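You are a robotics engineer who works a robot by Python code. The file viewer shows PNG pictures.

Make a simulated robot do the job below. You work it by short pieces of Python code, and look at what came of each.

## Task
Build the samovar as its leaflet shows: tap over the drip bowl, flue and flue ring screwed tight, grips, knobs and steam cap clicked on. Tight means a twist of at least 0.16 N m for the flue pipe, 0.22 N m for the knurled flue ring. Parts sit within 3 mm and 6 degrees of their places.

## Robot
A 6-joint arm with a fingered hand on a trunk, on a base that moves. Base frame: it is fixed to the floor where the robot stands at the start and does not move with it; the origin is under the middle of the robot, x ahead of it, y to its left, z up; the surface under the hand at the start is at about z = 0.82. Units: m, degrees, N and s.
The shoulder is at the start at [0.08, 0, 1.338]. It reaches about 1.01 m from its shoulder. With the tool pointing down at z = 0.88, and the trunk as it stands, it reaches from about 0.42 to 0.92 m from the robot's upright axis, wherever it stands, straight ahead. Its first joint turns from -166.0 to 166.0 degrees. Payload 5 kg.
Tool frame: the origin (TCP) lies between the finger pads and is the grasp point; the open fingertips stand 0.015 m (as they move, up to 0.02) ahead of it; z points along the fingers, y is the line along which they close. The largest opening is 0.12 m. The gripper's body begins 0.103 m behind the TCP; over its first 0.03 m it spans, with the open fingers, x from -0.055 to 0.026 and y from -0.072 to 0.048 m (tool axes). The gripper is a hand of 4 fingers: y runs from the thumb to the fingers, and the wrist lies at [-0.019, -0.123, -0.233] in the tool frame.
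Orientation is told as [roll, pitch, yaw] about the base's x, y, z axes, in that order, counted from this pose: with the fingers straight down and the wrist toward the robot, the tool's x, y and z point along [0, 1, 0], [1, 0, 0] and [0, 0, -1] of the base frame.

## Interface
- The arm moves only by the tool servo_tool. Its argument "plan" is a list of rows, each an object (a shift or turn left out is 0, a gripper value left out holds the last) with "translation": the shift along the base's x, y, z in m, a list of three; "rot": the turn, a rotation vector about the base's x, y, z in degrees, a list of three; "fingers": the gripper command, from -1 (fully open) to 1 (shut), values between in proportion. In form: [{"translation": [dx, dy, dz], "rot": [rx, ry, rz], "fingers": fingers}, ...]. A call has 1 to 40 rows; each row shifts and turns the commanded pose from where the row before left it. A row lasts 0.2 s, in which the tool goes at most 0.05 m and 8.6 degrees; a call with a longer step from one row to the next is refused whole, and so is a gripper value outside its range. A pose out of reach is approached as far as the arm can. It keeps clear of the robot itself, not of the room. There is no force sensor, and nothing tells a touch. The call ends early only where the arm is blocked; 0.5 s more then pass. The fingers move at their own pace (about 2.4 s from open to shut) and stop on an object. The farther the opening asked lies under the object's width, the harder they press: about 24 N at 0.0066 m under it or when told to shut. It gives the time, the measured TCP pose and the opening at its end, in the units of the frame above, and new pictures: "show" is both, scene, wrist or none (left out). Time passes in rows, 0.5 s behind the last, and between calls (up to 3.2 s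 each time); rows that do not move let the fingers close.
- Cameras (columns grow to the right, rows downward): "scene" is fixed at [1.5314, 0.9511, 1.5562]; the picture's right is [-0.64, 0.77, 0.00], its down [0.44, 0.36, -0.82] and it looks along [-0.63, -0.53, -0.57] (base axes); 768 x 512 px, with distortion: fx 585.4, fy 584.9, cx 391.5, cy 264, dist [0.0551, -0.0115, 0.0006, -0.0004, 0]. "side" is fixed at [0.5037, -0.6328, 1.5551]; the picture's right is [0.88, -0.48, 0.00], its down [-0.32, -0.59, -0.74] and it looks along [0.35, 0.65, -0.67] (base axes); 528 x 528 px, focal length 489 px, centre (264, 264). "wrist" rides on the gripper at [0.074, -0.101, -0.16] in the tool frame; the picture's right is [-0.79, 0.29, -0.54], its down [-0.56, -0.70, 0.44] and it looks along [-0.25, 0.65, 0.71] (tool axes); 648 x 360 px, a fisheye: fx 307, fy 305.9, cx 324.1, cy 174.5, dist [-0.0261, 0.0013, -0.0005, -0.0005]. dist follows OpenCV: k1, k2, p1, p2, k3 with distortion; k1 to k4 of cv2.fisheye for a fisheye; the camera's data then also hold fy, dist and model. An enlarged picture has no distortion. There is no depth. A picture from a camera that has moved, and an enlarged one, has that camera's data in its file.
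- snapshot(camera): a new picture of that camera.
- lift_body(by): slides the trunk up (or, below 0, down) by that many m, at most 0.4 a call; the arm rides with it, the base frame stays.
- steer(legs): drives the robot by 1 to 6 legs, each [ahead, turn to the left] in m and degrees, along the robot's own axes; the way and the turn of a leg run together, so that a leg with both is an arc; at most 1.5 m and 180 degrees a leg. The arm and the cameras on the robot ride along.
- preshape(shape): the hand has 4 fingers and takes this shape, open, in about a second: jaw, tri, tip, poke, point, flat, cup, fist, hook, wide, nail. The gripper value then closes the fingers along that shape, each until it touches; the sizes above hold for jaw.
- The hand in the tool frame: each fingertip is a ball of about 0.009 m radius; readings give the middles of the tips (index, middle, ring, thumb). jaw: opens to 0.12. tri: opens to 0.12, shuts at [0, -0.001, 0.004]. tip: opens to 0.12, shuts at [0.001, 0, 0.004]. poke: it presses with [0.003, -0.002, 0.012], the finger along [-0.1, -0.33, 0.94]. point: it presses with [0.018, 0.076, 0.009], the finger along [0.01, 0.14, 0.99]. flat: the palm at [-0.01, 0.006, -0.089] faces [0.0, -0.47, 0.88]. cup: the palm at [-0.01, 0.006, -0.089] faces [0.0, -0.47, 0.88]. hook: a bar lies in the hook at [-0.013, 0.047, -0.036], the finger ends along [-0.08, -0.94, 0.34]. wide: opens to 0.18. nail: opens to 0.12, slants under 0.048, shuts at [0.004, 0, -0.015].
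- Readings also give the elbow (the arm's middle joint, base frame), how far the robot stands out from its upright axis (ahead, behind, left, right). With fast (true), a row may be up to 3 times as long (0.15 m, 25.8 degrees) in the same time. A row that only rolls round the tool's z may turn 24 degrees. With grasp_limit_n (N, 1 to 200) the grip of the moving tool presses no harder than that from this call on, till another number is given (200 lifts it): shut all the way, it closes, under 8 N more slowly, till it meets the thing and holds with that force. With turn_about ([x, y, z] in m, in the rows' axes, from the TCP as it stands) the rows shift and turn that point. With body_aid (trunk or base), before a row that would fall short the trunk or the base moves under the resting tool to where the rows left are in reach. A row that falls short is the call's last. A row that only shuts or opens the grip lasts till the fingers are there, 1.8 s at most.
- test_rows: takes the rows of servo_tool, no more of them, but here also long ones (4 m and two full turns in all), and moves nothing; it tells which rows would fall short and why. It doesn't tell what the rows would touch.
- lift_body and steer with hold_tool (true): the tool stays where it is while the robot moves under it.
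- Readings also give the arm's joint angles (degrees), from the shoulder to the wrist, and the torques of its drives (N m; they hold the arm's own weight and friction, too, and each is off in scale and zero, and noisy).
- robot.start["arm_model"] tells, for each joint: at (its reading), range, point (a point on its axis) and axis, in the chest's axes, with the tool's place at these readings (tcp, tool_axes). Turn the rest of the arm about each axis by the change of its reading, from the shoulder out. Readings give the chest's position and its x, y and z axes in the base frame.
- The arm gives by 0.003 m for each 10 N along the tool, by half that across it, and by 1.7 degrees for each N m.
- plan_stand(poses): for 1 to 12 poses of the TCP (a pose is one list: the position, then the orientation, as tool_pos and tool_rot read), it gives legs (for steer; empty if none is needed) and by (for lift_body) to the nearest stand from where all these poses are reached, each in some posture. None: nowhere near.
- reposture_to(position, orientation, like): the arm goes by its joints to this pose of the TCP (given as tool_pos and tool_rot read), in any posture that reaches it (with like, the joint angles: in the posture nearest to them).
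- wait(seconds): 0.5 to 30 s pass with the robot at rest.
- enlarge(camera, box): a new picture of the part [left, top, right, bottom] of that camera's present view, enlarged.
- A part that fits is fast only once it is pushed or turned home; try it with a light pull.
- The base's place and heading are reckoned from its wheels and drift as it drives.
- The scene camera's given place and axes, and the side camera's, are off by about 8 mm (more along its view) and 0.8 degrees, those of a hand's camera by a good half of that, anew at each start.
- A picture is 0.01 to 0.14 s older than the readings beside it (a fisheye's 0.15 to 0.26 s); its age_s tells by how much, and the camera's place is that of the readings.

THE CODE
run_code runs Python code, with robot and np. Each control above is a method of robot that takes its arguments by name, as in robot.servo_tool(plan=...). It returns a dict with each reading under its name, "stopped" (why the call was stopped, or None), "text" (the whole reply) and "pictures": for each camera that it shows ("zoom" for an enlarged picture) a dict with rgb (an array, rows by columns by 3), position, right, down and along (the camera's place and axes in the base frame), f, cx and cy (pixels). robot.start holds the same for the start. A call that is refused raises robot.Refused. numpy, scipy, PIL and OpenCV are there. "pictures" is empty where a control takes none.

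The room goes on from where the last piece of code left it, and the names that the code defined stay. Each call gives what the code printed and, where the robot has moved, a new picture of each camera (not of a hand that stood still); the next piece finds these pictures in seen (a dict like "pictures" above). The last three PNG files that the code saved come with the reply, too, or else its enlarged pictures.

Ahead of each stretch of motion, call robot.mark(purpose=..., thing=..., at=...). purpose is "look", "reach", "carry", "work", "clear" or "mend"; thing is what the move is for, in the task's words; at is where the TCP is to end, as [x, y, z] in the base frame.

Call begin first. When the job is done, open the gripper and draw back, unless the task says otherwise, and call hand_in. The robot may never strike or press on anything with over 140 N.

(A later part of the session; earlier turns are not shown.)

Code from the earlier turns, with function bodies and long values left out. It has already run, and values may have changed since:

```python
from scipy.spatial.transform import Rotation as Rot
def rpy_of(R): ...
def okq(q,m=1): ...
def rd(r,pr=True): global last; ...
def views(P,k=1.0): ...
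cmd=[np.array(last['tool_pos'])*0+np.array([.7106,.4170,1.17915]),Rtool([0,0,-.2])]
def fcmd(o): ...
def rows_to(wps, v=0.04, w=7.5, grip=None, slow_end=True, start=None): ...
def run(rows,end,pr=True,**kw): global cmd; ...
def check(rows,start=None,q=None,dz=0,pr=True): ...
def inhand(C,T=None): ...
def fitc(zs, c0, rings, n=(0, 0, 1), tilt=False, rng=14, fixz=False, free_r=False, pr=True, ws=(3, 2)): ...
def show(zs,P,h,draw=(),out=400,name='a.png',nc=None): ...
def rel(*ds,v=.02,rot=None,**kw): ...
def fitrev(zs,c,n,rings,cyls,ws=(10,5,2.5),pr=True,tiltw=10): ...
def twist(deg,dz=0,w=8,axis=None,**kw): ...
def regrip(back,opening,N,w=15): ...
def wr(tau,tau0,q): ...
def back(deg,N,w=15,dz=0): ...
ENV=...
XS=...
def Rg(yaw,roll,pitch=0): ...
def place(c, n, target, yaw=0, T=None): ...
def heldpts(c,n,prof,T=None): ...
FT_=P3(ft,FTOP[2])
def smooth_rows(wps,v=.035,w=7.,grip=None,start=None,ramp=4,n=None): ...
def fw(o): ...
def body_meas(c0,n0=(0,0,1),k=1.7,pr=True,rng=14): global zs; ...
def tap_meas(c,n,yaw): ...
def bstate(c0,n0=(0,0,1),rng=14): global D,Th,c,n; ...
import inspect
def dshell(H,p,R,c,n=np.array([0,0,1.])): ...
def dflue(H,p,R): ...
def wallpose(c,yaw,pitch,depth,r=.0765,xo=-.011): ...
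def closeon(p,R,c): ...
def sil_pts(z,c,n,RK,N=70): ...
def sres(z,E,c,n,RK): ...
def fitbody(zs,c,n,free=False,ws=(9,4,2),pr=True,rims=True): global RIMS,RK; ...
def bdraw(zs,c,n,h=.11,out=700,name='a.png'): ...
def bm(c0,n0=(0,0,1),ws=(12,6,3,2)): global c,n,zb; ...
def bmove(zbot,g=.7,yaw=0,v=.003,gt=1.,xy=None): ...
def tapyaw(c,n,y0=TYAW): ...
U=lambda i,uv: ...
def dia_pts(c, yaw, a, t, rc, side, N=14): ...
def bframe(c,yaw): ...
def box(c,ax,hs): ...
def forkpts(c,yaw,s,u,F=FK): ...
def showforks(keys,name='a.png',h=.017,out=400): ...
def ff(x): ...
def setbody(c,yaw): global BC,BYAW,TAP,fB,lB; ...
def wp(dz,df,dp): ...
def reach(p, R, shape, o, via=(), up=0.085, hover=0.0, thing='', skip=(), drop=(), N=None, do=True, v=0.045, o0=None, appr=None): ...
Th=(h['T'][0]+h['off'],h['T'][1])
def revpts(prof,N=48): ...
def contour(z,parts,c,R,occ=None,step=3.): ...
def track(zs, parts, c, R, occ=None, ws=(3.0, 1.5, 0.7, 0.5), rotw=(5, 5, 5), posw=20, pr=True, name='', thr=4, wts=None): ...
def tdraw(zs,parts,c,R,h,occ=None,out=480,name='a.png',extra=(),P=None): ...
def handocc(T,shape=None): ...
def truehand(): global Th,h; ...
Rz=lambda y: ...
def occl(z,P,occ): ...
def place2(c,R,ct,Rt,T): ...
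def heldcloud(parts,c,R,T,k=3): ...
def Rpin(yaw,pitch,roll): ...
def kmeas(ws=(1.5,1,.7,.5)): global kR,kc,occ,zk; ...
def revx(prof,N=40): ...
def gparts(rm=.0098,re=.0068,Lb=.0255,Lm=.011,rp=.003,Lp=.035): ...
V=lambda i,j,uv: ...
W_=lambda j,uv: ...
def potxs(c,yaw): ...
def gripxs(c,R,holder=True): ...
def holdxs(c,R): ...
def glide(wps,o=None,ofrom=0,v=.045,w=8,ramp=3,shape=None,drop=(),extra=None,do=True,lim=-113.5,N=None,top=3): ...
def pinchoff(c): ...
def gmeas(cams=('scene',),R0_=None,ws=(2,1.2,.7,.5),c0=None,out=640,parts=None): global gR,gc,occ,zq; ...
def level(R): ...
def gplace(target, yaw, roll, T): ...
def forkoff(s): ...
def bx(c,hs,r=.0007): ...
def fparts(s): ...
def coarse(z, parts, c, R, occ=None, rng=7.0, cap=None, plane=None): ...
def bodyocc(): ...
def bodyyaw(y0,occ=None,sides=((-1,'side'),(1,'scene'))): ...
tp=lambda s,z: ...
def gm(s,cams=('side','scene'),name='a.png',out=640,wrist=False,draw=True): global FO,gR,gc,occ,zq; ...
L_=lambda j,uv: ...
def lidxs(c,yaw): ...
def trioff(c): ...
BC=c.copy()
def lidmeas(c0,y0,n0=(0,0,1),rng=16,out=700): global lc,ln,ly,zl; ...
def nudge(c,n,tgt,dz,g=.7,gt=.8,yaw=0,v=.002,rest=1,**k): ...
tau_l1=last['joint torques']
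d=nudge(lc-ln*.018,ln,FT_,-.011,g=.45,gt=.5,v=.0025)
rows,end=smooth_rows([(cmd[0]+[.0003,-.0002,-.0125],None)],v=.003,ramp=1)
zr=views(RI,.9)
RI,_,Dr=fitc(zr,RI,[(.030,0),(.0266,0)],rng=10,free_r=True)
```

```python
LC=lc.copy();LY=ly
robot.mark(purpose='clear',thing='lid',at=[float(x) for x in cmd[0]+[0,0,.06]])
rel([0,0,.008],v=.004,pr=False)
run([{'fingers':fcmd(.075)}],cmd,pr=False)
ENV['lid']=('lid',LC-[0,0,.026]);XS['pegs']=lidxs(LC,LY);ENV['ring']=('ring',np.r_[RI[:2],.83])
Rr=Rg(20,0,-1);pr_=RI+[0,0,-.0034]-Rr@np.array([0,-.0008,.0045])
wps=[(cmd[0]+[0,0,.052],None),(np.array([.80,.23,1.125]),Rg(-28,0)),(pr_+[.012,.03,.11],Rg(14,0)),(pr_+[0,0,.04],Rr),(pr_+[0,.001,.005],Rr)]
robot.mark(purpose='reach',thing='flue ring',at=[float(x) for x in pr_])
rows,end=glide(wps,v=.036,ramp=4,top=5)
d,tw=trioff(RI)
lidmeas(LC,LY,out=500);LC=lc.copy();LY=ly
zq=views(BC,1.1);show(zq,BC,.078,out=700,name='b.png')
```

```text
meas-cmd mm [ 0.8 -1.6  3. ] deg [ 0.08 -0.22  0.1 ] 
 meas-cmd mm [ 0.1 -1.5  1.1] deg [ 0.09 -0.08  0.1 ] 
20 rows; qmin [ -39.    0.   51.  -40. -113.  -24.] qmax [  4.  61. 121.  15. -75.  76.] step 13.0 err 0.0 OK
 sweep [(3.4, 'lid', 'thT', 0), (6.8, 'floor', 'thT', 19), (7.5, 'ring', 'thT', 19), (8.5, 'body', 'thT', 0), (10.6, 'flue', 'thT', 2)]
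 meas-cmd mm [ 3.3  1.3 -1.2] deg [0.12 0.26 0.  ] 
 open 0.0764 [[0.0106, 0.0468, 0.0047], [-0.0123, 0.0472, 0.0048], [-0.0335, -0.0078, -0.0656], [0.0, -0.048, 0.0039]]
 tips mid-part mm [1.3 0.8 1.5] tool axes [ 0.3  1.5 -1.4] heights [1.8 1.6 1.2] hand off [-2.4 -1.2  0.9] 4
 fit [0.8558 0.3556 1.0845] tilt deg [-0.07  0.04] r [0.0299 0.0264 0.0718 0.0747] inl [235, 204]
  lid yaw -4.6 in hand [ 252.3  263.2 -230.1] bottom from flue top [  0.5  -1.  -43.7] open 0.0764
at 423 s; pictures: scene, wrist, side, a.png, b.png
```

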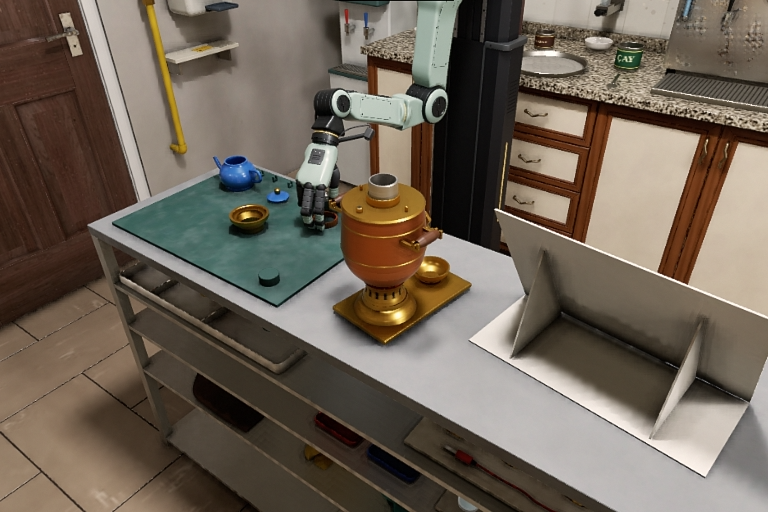

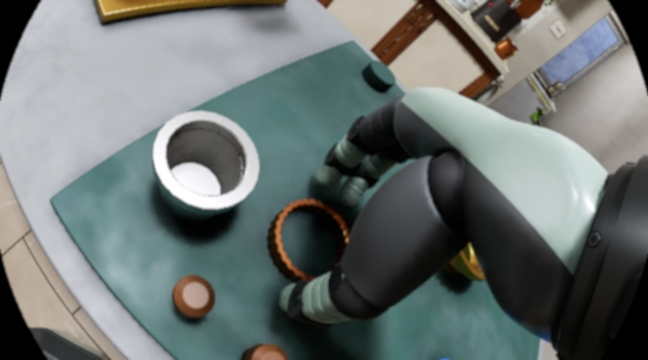

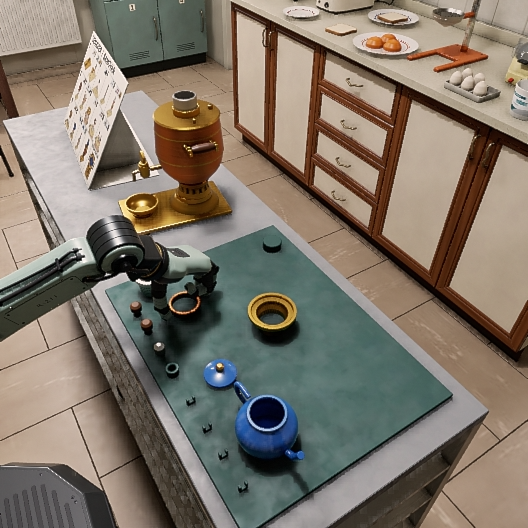

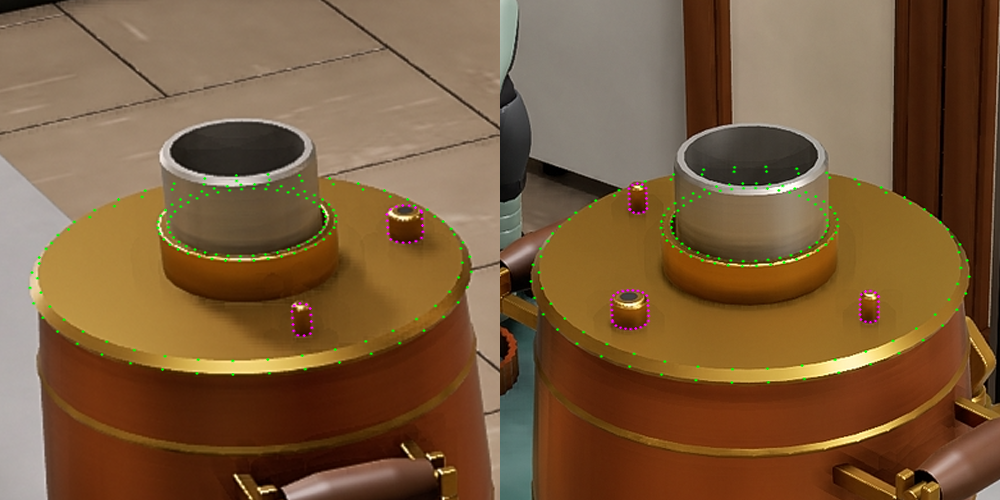

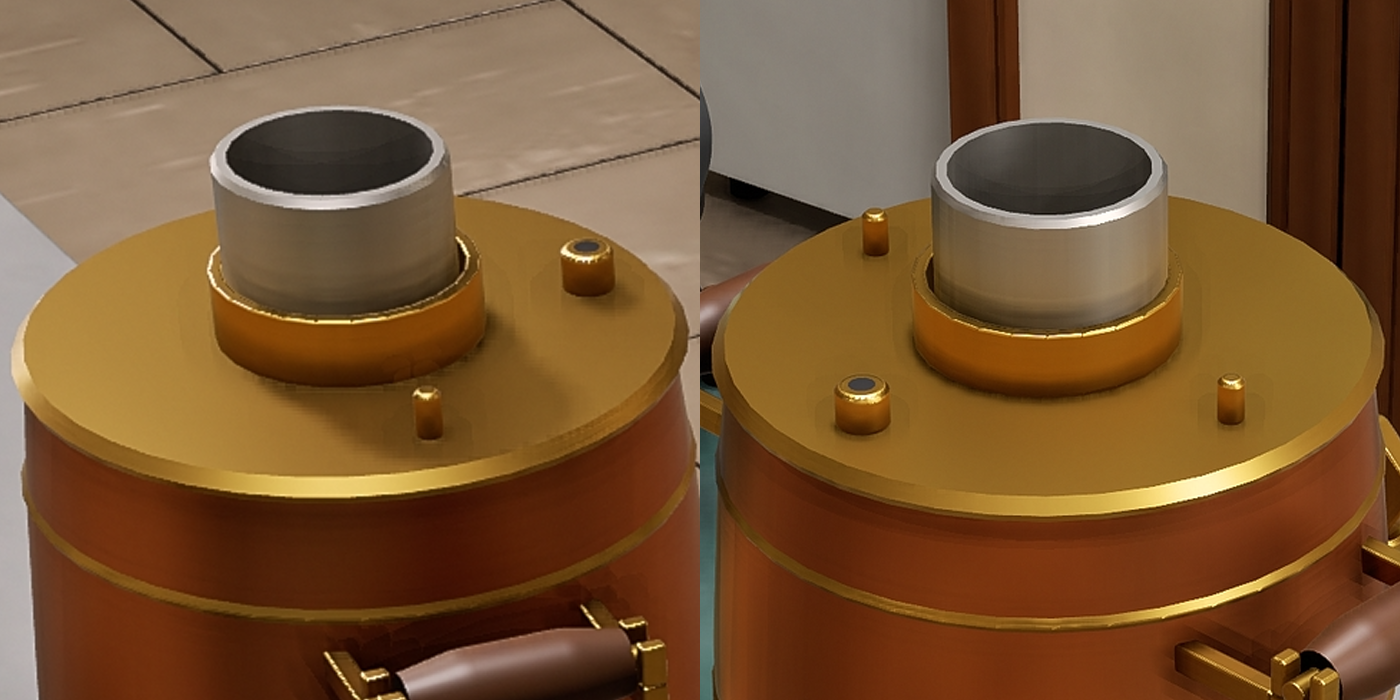

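```python
zf=views(FT_,.6);ft,_,Df=fitc(zf,FT_,[(.0224,0)],rng=10,free_r=True);ft2,_,_=fitrev(zf,ft,(0,0,1),[(.0224,0)],[(.0258,-.018,-.004)],ws=(4,2),tiltw=1e4);print(FT_,ft,ft2)
rel([-.001,-.0006,-.0047],v=.003,grip=.068,pr=False);d,tw=trioff(RI)
assert d[2]<-.0022
run([{'fingers':1.0}],cmd,pr=False,grasp_limit_n=10);print(last['opening'],last['fingertips'])
assert .045<last['opening']<.063
robot.mark(purpose='carry',thing='flue ring',at=[float(FT_[0]),float(FT_[1]),1.105])
rel([0,0,.02],v=.007,pr=False)
def ringmeas(c0,n0=(0,0,1),rng=14,out=560,rings=None,draw=True):
    global zr,rc,rn
    zr=views(c0,.9);rc,rn,D=fitc(zr,c0,rings or [(.0299,0),(.0266,0),(.0299,-.014,'near')],n=n0,tilt=True,rng=rng,ws=(4,3,2.5));truehand()
    print('  in hand',np.round(inhand(rc,Th)*1e3,1),'bottom from flue top',np.round((rc-rn*.014-FT_)*1e3,1),'open',last['opening'])
    if draw: show(zr,rc-[0,0,.007],.05,draw=D,out=out)
ringmeas(RI+[0,0,.02])
```

```text
fit [0.855  0.356  1.1099] tilt deg [0. 0.] r [0.0223] inl [120, 115]
 fit [0.855  0.356  1.1099] tilt deg [-0.  0.] inliers 388 / 404
[0.8553 0.3565 1.1102] [0.855  0.356  1.1099] [0.855  0.356  1.1099]
 meas-cmd mm [ 1.6 -0.8 -0.6] deg [ 0.25  0.2  -0.1 ] 
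 tips mid-part mm [-0.4  1.5 -1.9] tool axes [1.5 0.1 2. ] heights [-2.2 -0.3 -2.7] hand off [-1.6  1.4  1.3] 4
Traceback (most recent call last):
  File "code194", line 3, in <module>
    assert d[2]<-.0022
           ^^^^^^^^^^^
AssertionError
at 424 s; pictures: scene, wrist, side, 959_zoom.png, 961_zoom.png, 962_zoom.png
```

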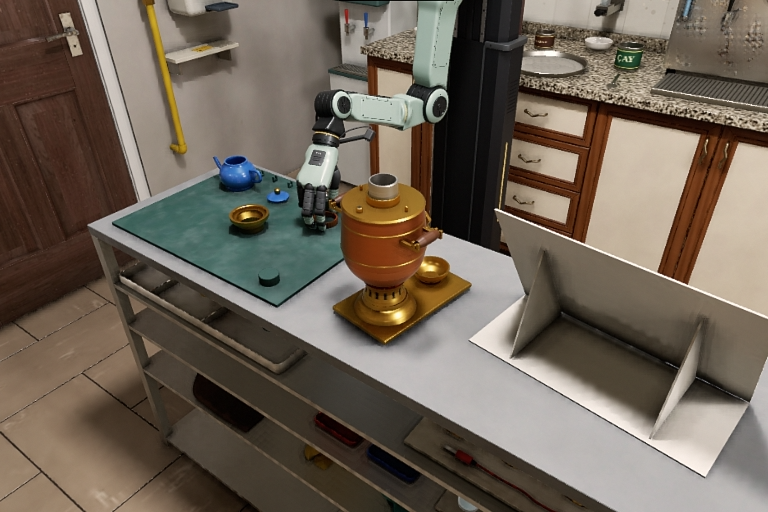

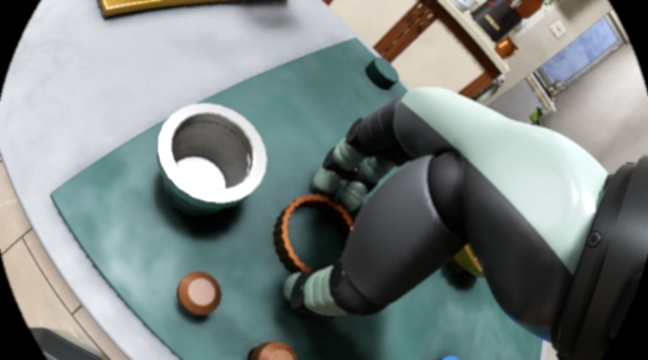

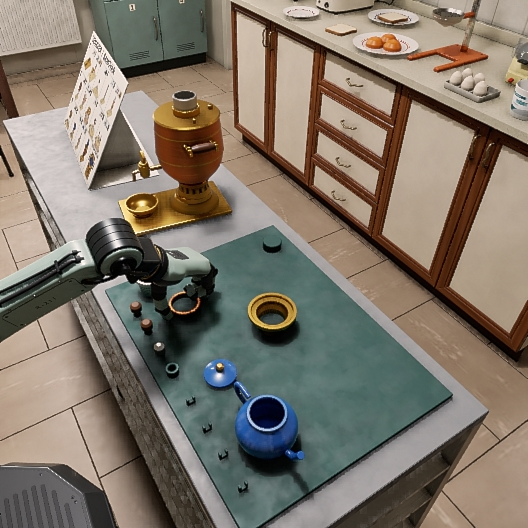

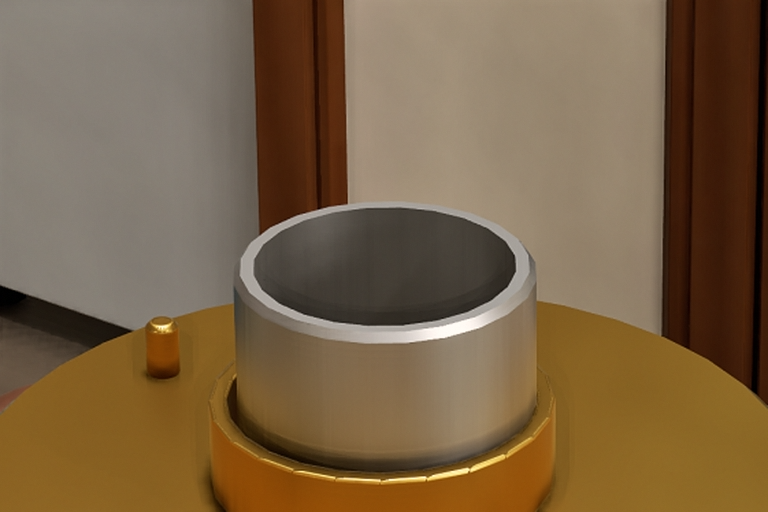

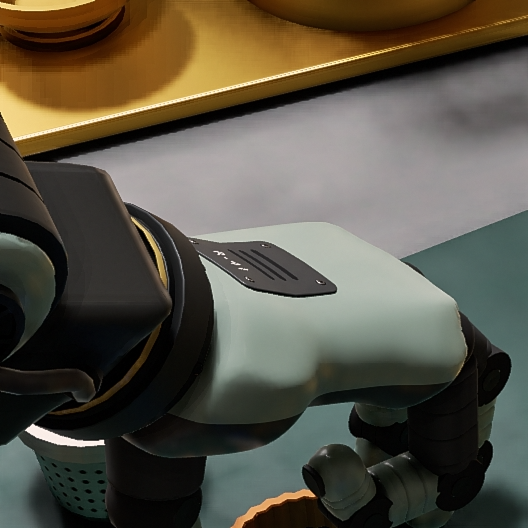

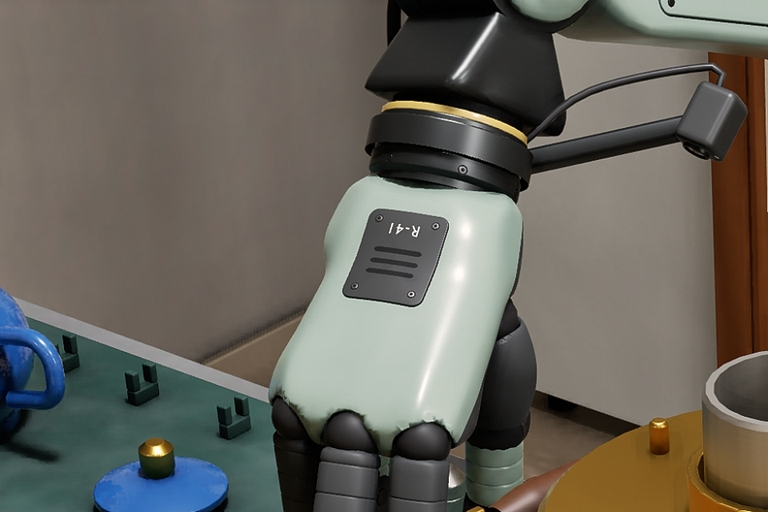

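```python
FT_=np.array([.855,.356,1.1099])
rows,end=rows_to([(cmd[0]+[.0003,-.0008,-.0015],None)]);run(rows+[{'fingers':1.0}],end,pr=False,grasp_limit_n=10);print(last['opening'],last['fingertips']);d,tw=trioff(RI)
assert .045<last['opening']<.063
robot.mark(purpose='carry',thing='flue ring',at=[float(FT_[0]),float(FT_[1]),1.105])
rel([0,0,.02],v=.007,pr=False)
def ringmeas(c0,n0=(0,0,1),rng=14,out=560,rings=None,draw=True):
    global zr,rc,rn
    zr=views(c0,.9);rc,rn,D=fitc(zr,c0,rings or [(.0299,0),(.0266,0),(.0299,-.014,'near')],n=n0,tilt=True,rng=rng,ws=(4,3,2.5));truehand()
    print('  in hand',np.round(inhand(rc,Th)*1e3,1),'bottom from flue top',np.round((rc-rn*.014-FT_)*1e3,1),'open',last['opening'])
    if draw: show(zr,rc-[0,0,.007],.05,draw=D,out=out)
ringmeas(RI+[0,0,.02])
```

```text
meas-cmd mm [ 0.7 -1.   0.6] deg [0.18 0.38 0.  ] 
0.053 [[0.0124, 0.0341, 0.0043], [-0.0115, 0.0344, 0.0045], [-0.0332, -0.0077, -0.0713], [0.0004, -0.0374, 0.0026]]
 tips mid-part mm [-1.3 -0.3 -2.8] tool axes [ 0.2 -1.4  2.8] heights [-3.1 -3.5 -2.4] hand off [-0.5  1.   0.1] 4
 meas-cmd mm [ 1.8 -0.6  0.6] deg [0.28 0.1  0.01] 
 fit [0.6957 0.029  0.8636] tilt deg [-0.15 -1.5 ] r [0.0299 0.0266 0.0299] inl [78, 73]
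  in hand [ 0.4 -1.6  0.8] bottom from flue top [-159.3 -326.6 -260.3] open 0.0529
at 427 s; pictures: scene, wrist, side, a.png
```

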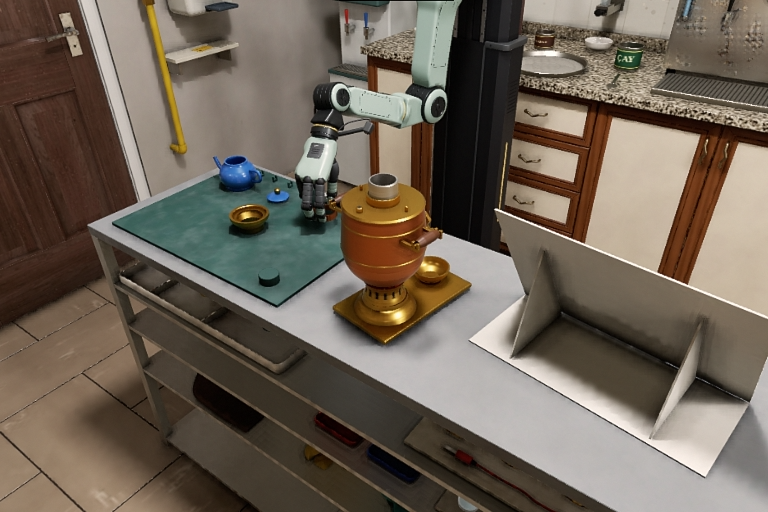

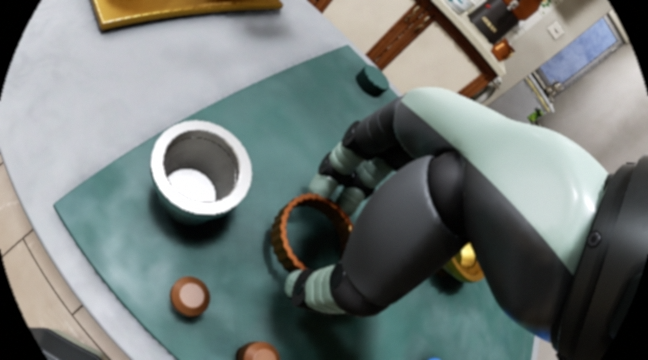

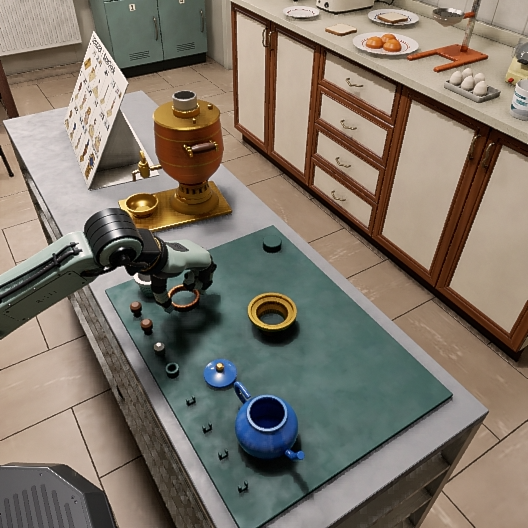

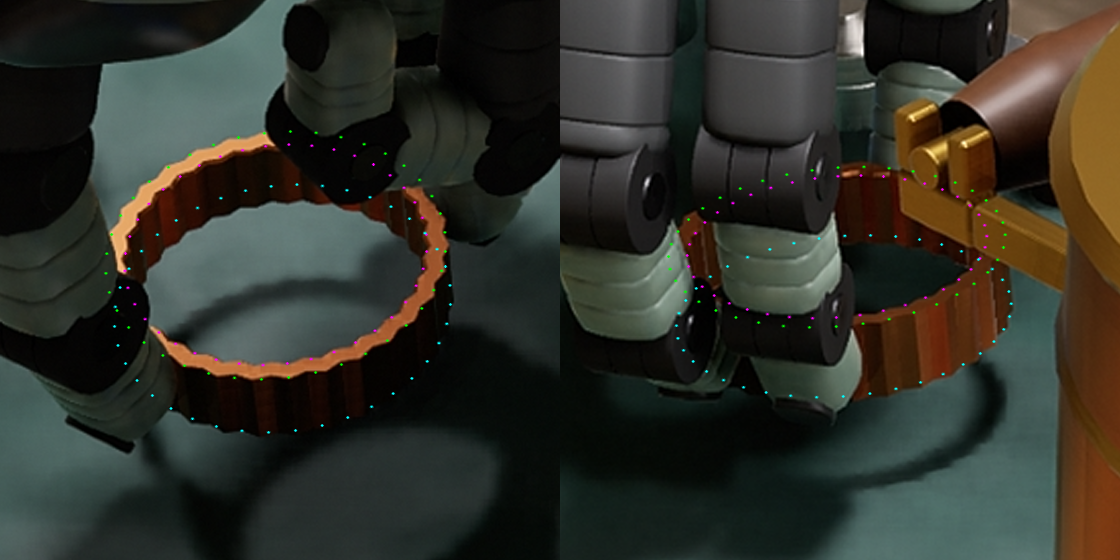

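```python
ENV.pop('ring')
pH,RH=place(rc,np.array([0,-.008,1.])/np.hypot(1,.008),FT_+[0,0,.014+.005],75,Th);print(pH,rpy_of(RH))
wps=[(cmd[0]+[.012,.012,.06],Rg(28,0,-1)),(np.array([.815,.22,pH[2]+.006]),Rg(72,0,-1)),(pH+[-.006,-.03,.012],Rg(92,0,-1)),(pH+[0,0,.008],RH),(pH,RH)]
rows,end=glide(wps,v=.034,ramp=5,extra=heldpts(rc,rn,[(.03,0),(.03,-.014)],Th),top=5,do=False)
Q=check(rows);assert Q[:,5].min()>-113.5 and Q[:,3].min()>10
run(rows+[{}],end,pr=False);ringmeas(FT_+[0,0,.019],out=700)
```

```text
[0.8553 0.3576 1.1298] [-0.1308 -0.8432 95.0069]
21 rows; qmin [ -19.    1.   47.   16. -110.  -66.] qmax [  5.  65. 115.  38. -78. -24.] step 9.0 err 0.0 OK
 sweep [(5.7, 'flue', 'held', 20), (20.9, 'floor', 'held', 0), (26.3, 'strainer', 'held', 2), (29.8, 'lid', 'held', 20), (36.2, 'knobA', 'thT', 0)]
21 rows; qmin [ -19.    1.   47.   16. -110.  -66.] qmax [  5.  65. 115.  38. -78. -24.] step 9.0 err 0.0 OK
 meas-cmd mm [ 1.9 -0.5  1.7] deg [-0.05  0.03 -0.01] 
 fit [0.854  0.3555 1.13  ] tilt deg [-0.31  0.18] r [0.0299 0.0266 0.0299] inl [70, 75]
  in hand [ 1.6 -2.6  0.8] bottom from flue top [-1.  -0.5  6.1] open 0.0529
at 432 s; pictures: scene, wrist, side, a.png
```

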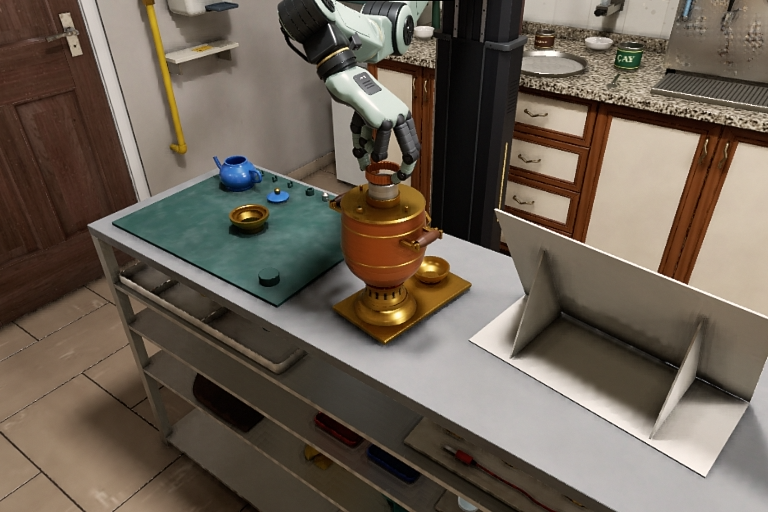

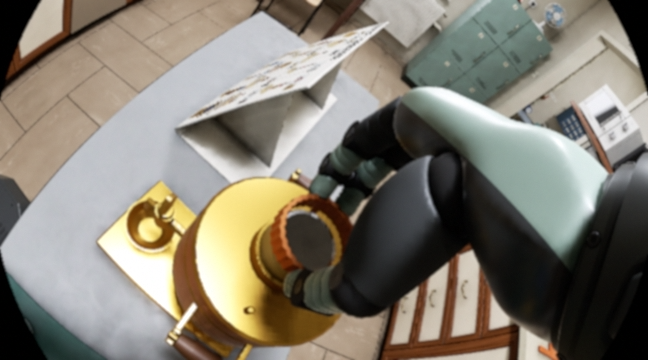

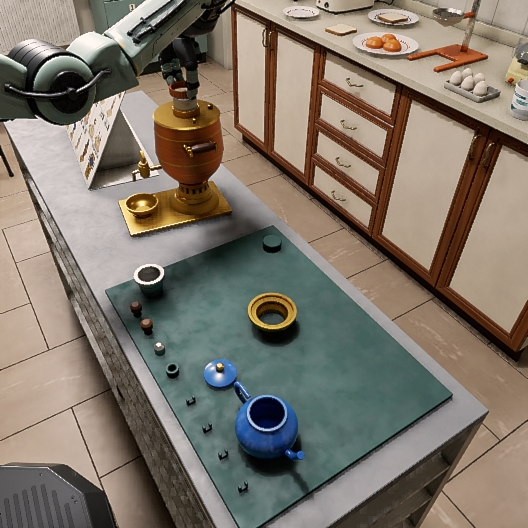

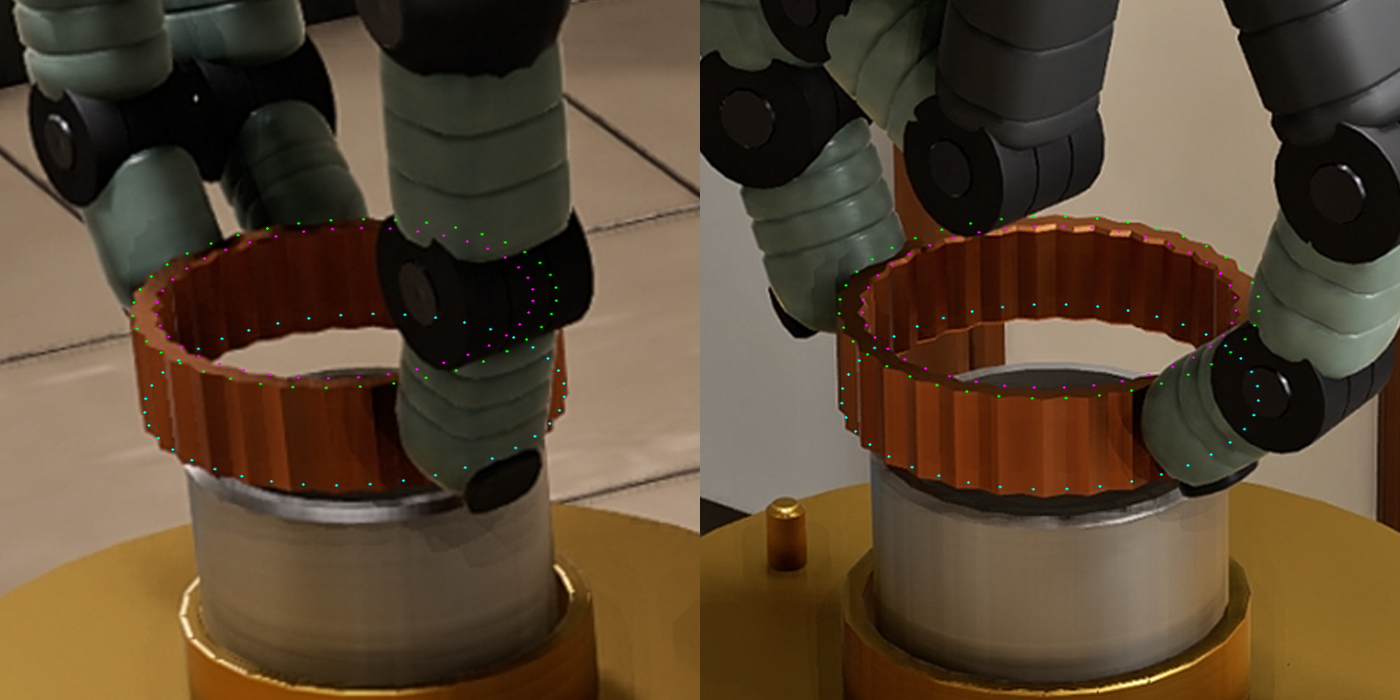

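```python
tau_r0=last['joint torques'];RR=[(.0299,0),(.0266,0),(.0299,-.015,'near')]
A=np.eye(3);p1=cmd[0]+(FT_-rc)*[.7,.7,0]+[0,0,-.002];rows,end=rows_to([(p1,None),(p1-[0,0,.011],None)],v=.002);run(rows+[{}],end,pr=False)
ringmeas(np.r_[FT_[:2],rc[2]-.013],rings=RR);print(np.round(wr(last['joint torques'],tau_r0,last['joint angles'])[0],2))
```

```text
meas-cmd mm [ 2.2 -0.9  1. ] deg [-0.05  0.03 -0.01] 
 fit [0.8549 0.3552 1.1171] tilt deg [-0.58 -0.32] r [0.0299 0.0266 0.0299] inl [110, 93]
  in hand [ 1.6 -2.7  1.1] bottom from flue top [ 0.  -0.7 -6.8] open 0.0524
[ 0.5  -1.08  0.24  0.04  0.16  0.07]
at 434 s; pictures: scene, wrist, side, a.png
```

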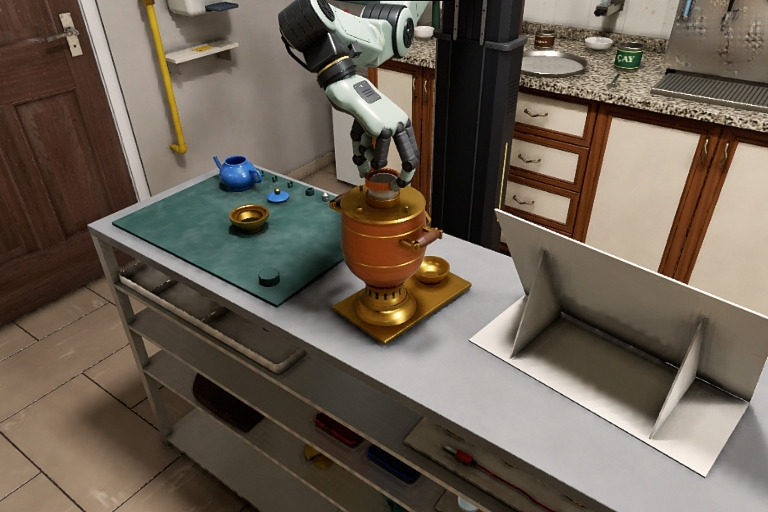

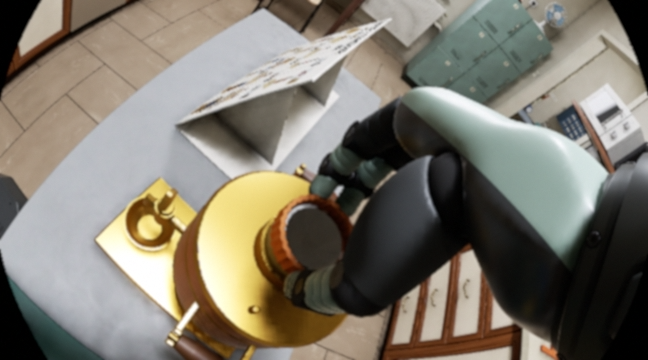

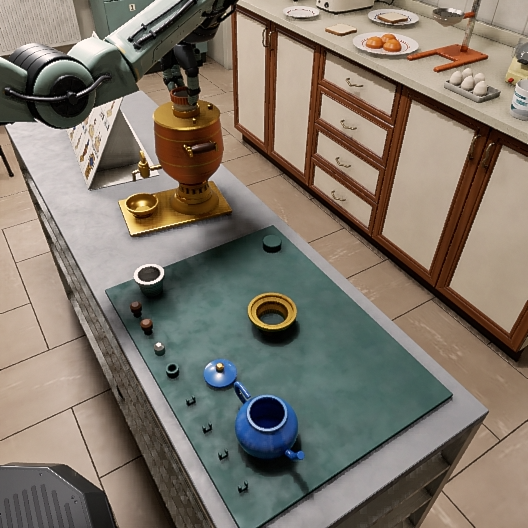

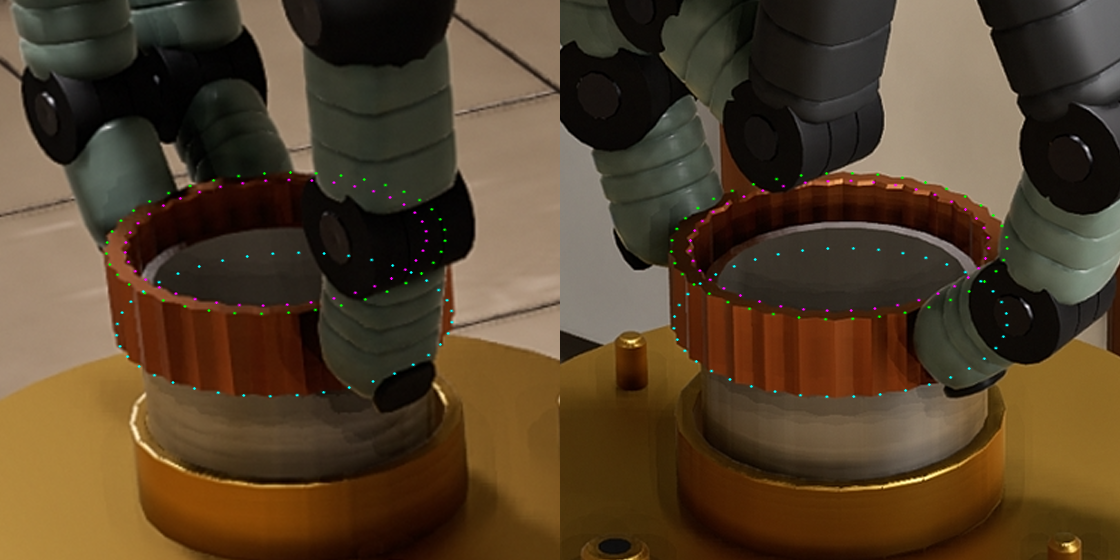

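```python
RR=[(.0299,0),(.0299,-.015,'near')]
rows,end=smooth_rows([(cmd[0]+[0,.0004,-.0145],None)],v=.003,ramp=1);run(rows+[{}],end,pr=False)
ringmeas(np.r_[FT_[:2],rc[2]-.013],rings=RR,rng=20);print(np.round(wr(last['joint torques'],tau_r0,last['joint angles'])[0],2),'gap to lid mm',round((rc[2]-.015-LC[2])*1e3,1))
```

```text
meas-cmd mm [ 1.5 -1.1  2.4] deg [ 0.17 -0.15  0.09] 
 fit [0.855  0.3559 1.1057] tilt deg [ 0.17 -0.19] r [0.0299 0.0299] inl [66, 53]
  in hand [ 0.5 -2.4  0.2] bottom from flue top [ -0.   -0.  -18.2] open 0.0522
[ 0.26 -0.91 -4.66  0.03  0.06  0.11] gap to lid mm 6.2
at 435 s; pictures: scene, wrist, side, a.png
```

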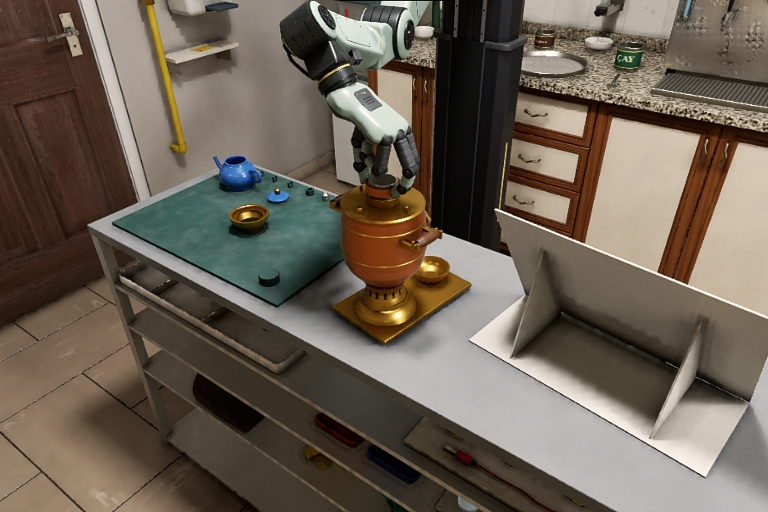

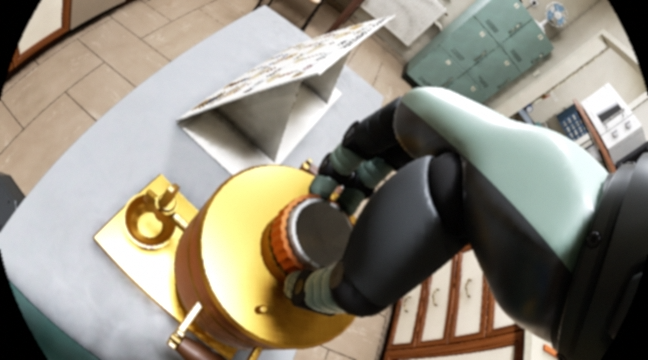

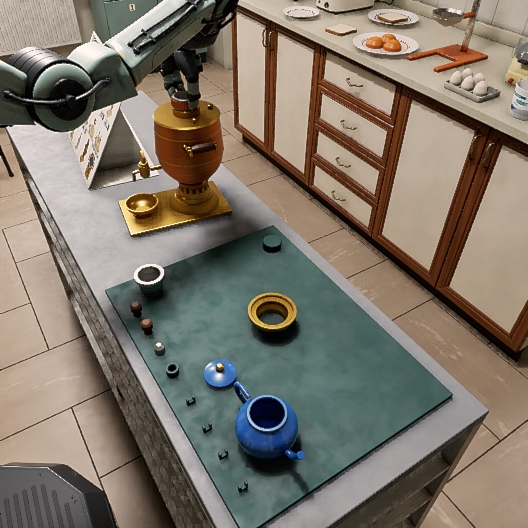

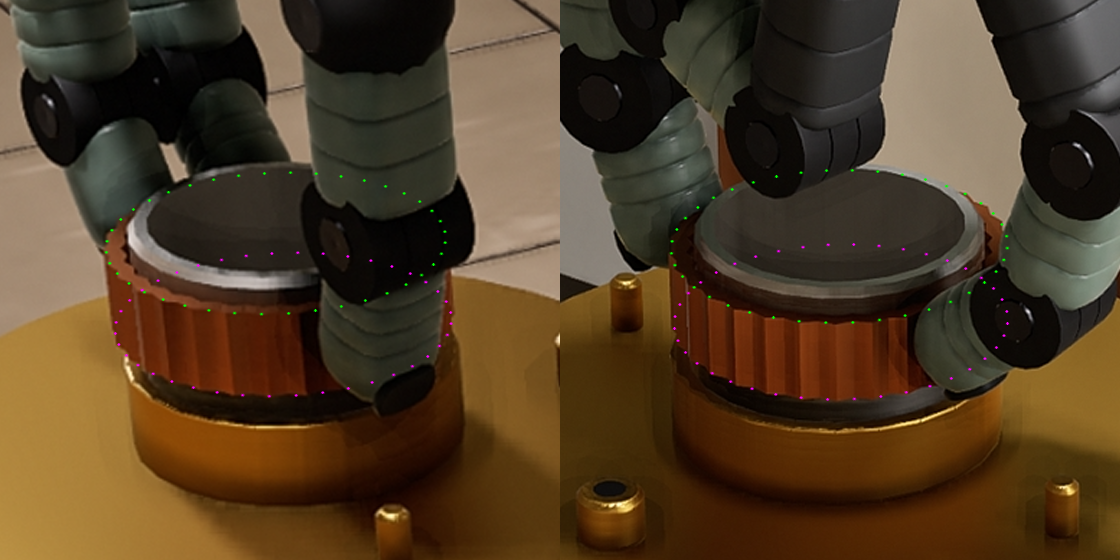

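```python
robot.mark(purpose='work',thing='knurled flue ring',at=[float(x) for x in cmd[0]])
ax=cmd[0]+cmd[1]@np.array([.0005,-.002,0])
twist(-148,dz=-.0003,w=8.2,axis=ax,pr=False);turned=148
ringmeas(np.r_[FT_[:2],rc[2]-.0008],rings=RR,rng=8);print(np.round(rpy_of(cmd[1]),1),last['fingertips'],last['joint torques'],last['joint angles'],'gap to lid mm',round((rc[2]-.015-LC[2])*1e3,1),np.round((Th[0]-cmd[0])*1e3,1),np.round((cmd[0]-FT_)*1e3,1))
```

```text
meas-cmd mm [-1.  -0.6  3.3] deg [ 0.21 -0.38  0.1 ] 
 fit [0.8548 0.3561 1.1049] tilt deg [0.06 0.06] r [0.0299 0.0299] inl [65, 66]
  in hand [ 1.  -2.4 -0. ] bottom from flue top [ -0.2   0.  -19. ] open 0.0525
[ -0.1  -0.8 -53. ] [[0.012, 0.0331, 0.0047], [-0.0114, 0.0324, 0.0048], [-0.0328, -0.0053, -0.0787], [0.0009, -0.0391, 0.004]] [1.67, 38.14, 0.78, 6.65, -1.67, -0.24, 0.01] [-38.8, 62.1, 0.0, 49.0, -40.0, -107.2, 78.1] gap to lid mm 5.4 [-1.  -0.9  2.9] [ 1.5 -1.6 -7.9]
at 440 s; pictures: scene, wrist, side, a.png
```

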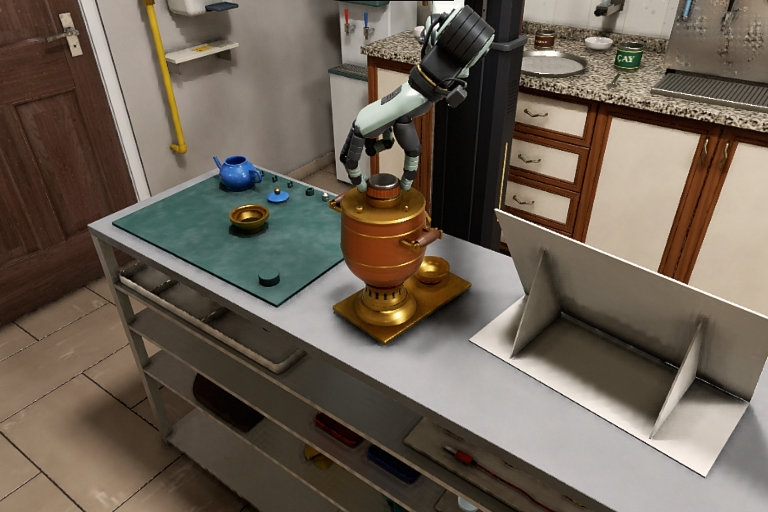

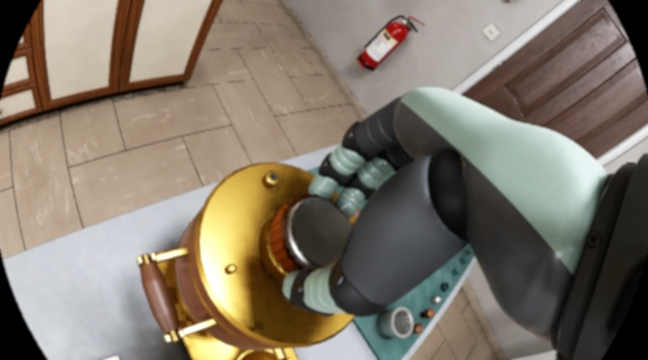

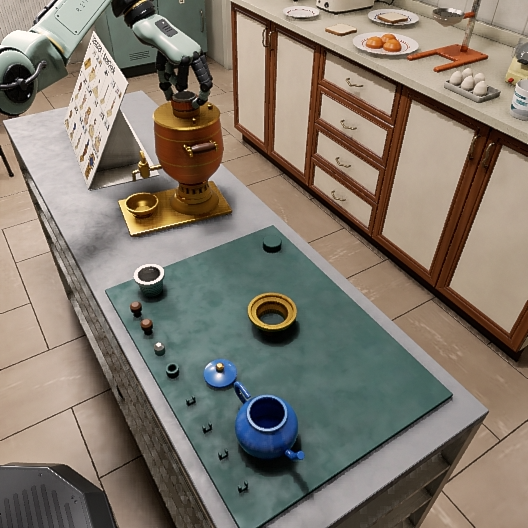

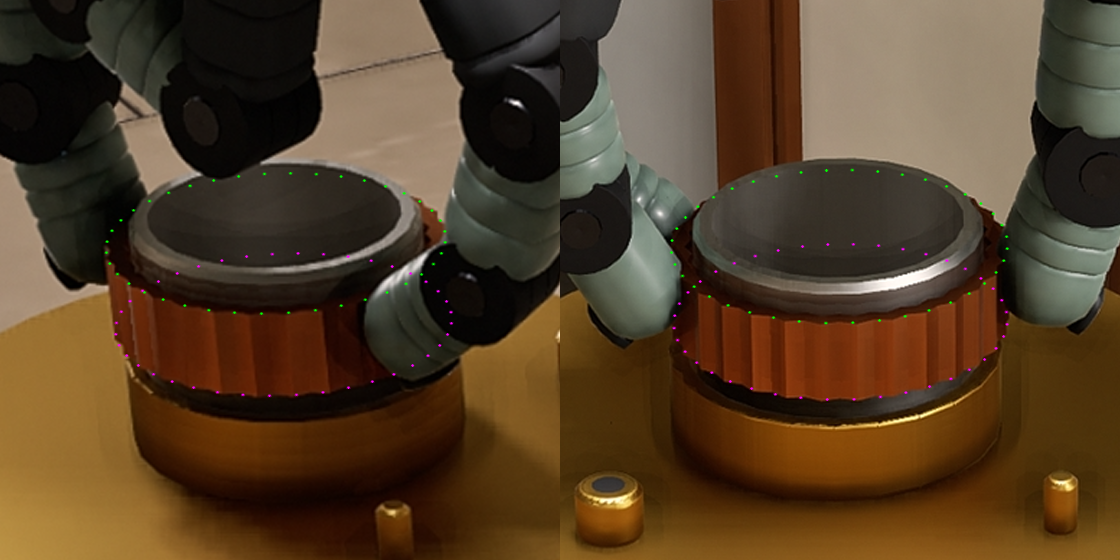

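```python
def rollrows(deg,w,d0=(0,0,0),d1=(0,0,0),R=None):
    # a roll about the upright tool axis; the slow first and last rows carry the small shifts
    n=int(np.ceil(abs(deg)/w))+1;wt=np.ones(n);wt[0]=wt[-1]=.45;wt*=deg/wt.sum();rows=[{'rot':[0.,0.,float(a)]} for a in wt]
    rows[0]['translation']=[float(x) for x in d0];rows[-1]['translation']=[float(x) for x in d1];return rows
def stroke(N=10,deg=150,back_=150,w=12,level=False):
    global turned
    tgt=np.r_[FT_[:2]+[.0002,.0002],rc[2]-.0008];rows=[{'fingers':fcmd(.074)}];R=cmd[1]
    if level:
        Rv=Rg(rpy_of(R)[2]+3,0);rows.append({'rot':[float(x) for x in np.degrees(Rot.from_matrix(Rv@R.T).as_rotvec())]});R=Rv;back_-=3
    rows+=rollrows(back_,17,d0=tgt-cmd[0]);end=[tgt,Rz(back_)@R];Q=check(rows,pr=False);assert all(okq(q) for q in Q)
    run(rows+[{'fingers':1.0}],end,pr=False,grasp_limit_n=N);tips0=last['fingertips'];tau0=last['joint torques'];assert .045<last['opening']<.062,last['opening']
    dz=-deg/360*.002;rows=rollrows(-deg,w,d0=(0,0,dz/2),d1=(0,0,dz/2));end=[cmd[0]+[0,0,dz],Rz(-deg)@cmd[1]];Q=check(rows,pr=False);assert all(okq(q) for q in Q)
    run(rows,end,pr=False);turned+=deg;z0=rc[2];ringmeas(np.r_[FT_[:2],rc[2]+dz],rings=RR,rng=4,draw=False)
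    print('  turned',turned,'sank',round((z0-rc[2])*1e3,2),'gap',round((rc[2]-.015-LC[2])*1e3,2),'tau7',last['joint torques'][-1],'tips x',[t[0] for t in tips0],[t[0] for t in last['fingertips']])
stroke(level=True)
stroke()
show(zr,rc-[0,0,.012],.07,out=560)
```

```text
meas-cmd mm [ 1.5 -1.7  0.4] deg [-0.02  0.2  -0.01] 
 meas-cmd mm [1.6 0.3 1.2] deg [-0.1  -0.2  -0.41] 
 fit [0.855  0.3561 1.104 ] tilt deg [-0.1  -0.01] r [0.0299 0.0299] inl [68, 67]
  in hand [-0.1  0.2 -0.3] bottom from flue top [ -0.    0.1 -19.9] open 0.0531
  turned 298 sank 0.81 gap 4.56 tau7 0.06 tips x [0.0104, -0.0107, -0.033, 0.0005] [0.0119, -0.0112, -0.0334, -0.0003]
 meas-cmd mm [ 0.5 -1.2  0.5] deg [ 0.31 -0.06 -0.21] 
 meas-cmd mm [2.  1.2 1.7] deg [-0.26 -0.32 -0.41] 
 fit [0.8549 0.3556 1.1032] tilt deg [0.14 0.41] r [0.0299 0.0299] inl [69, 67]
  in hand [-0.3 -0.2  0.1] bottom from flue top [ -0.2  -0.5 -20.7] open 0.0531
  turned 448 sank 0.81 gap 3.75 tau7 -0.03 tips x [0.011, -0.0104, -0.0337, -0.0003] [0.0112, -0.0111, -0.0324, 0.0017]
at 457 s; pictures: scene, wrist, side, a.png
```

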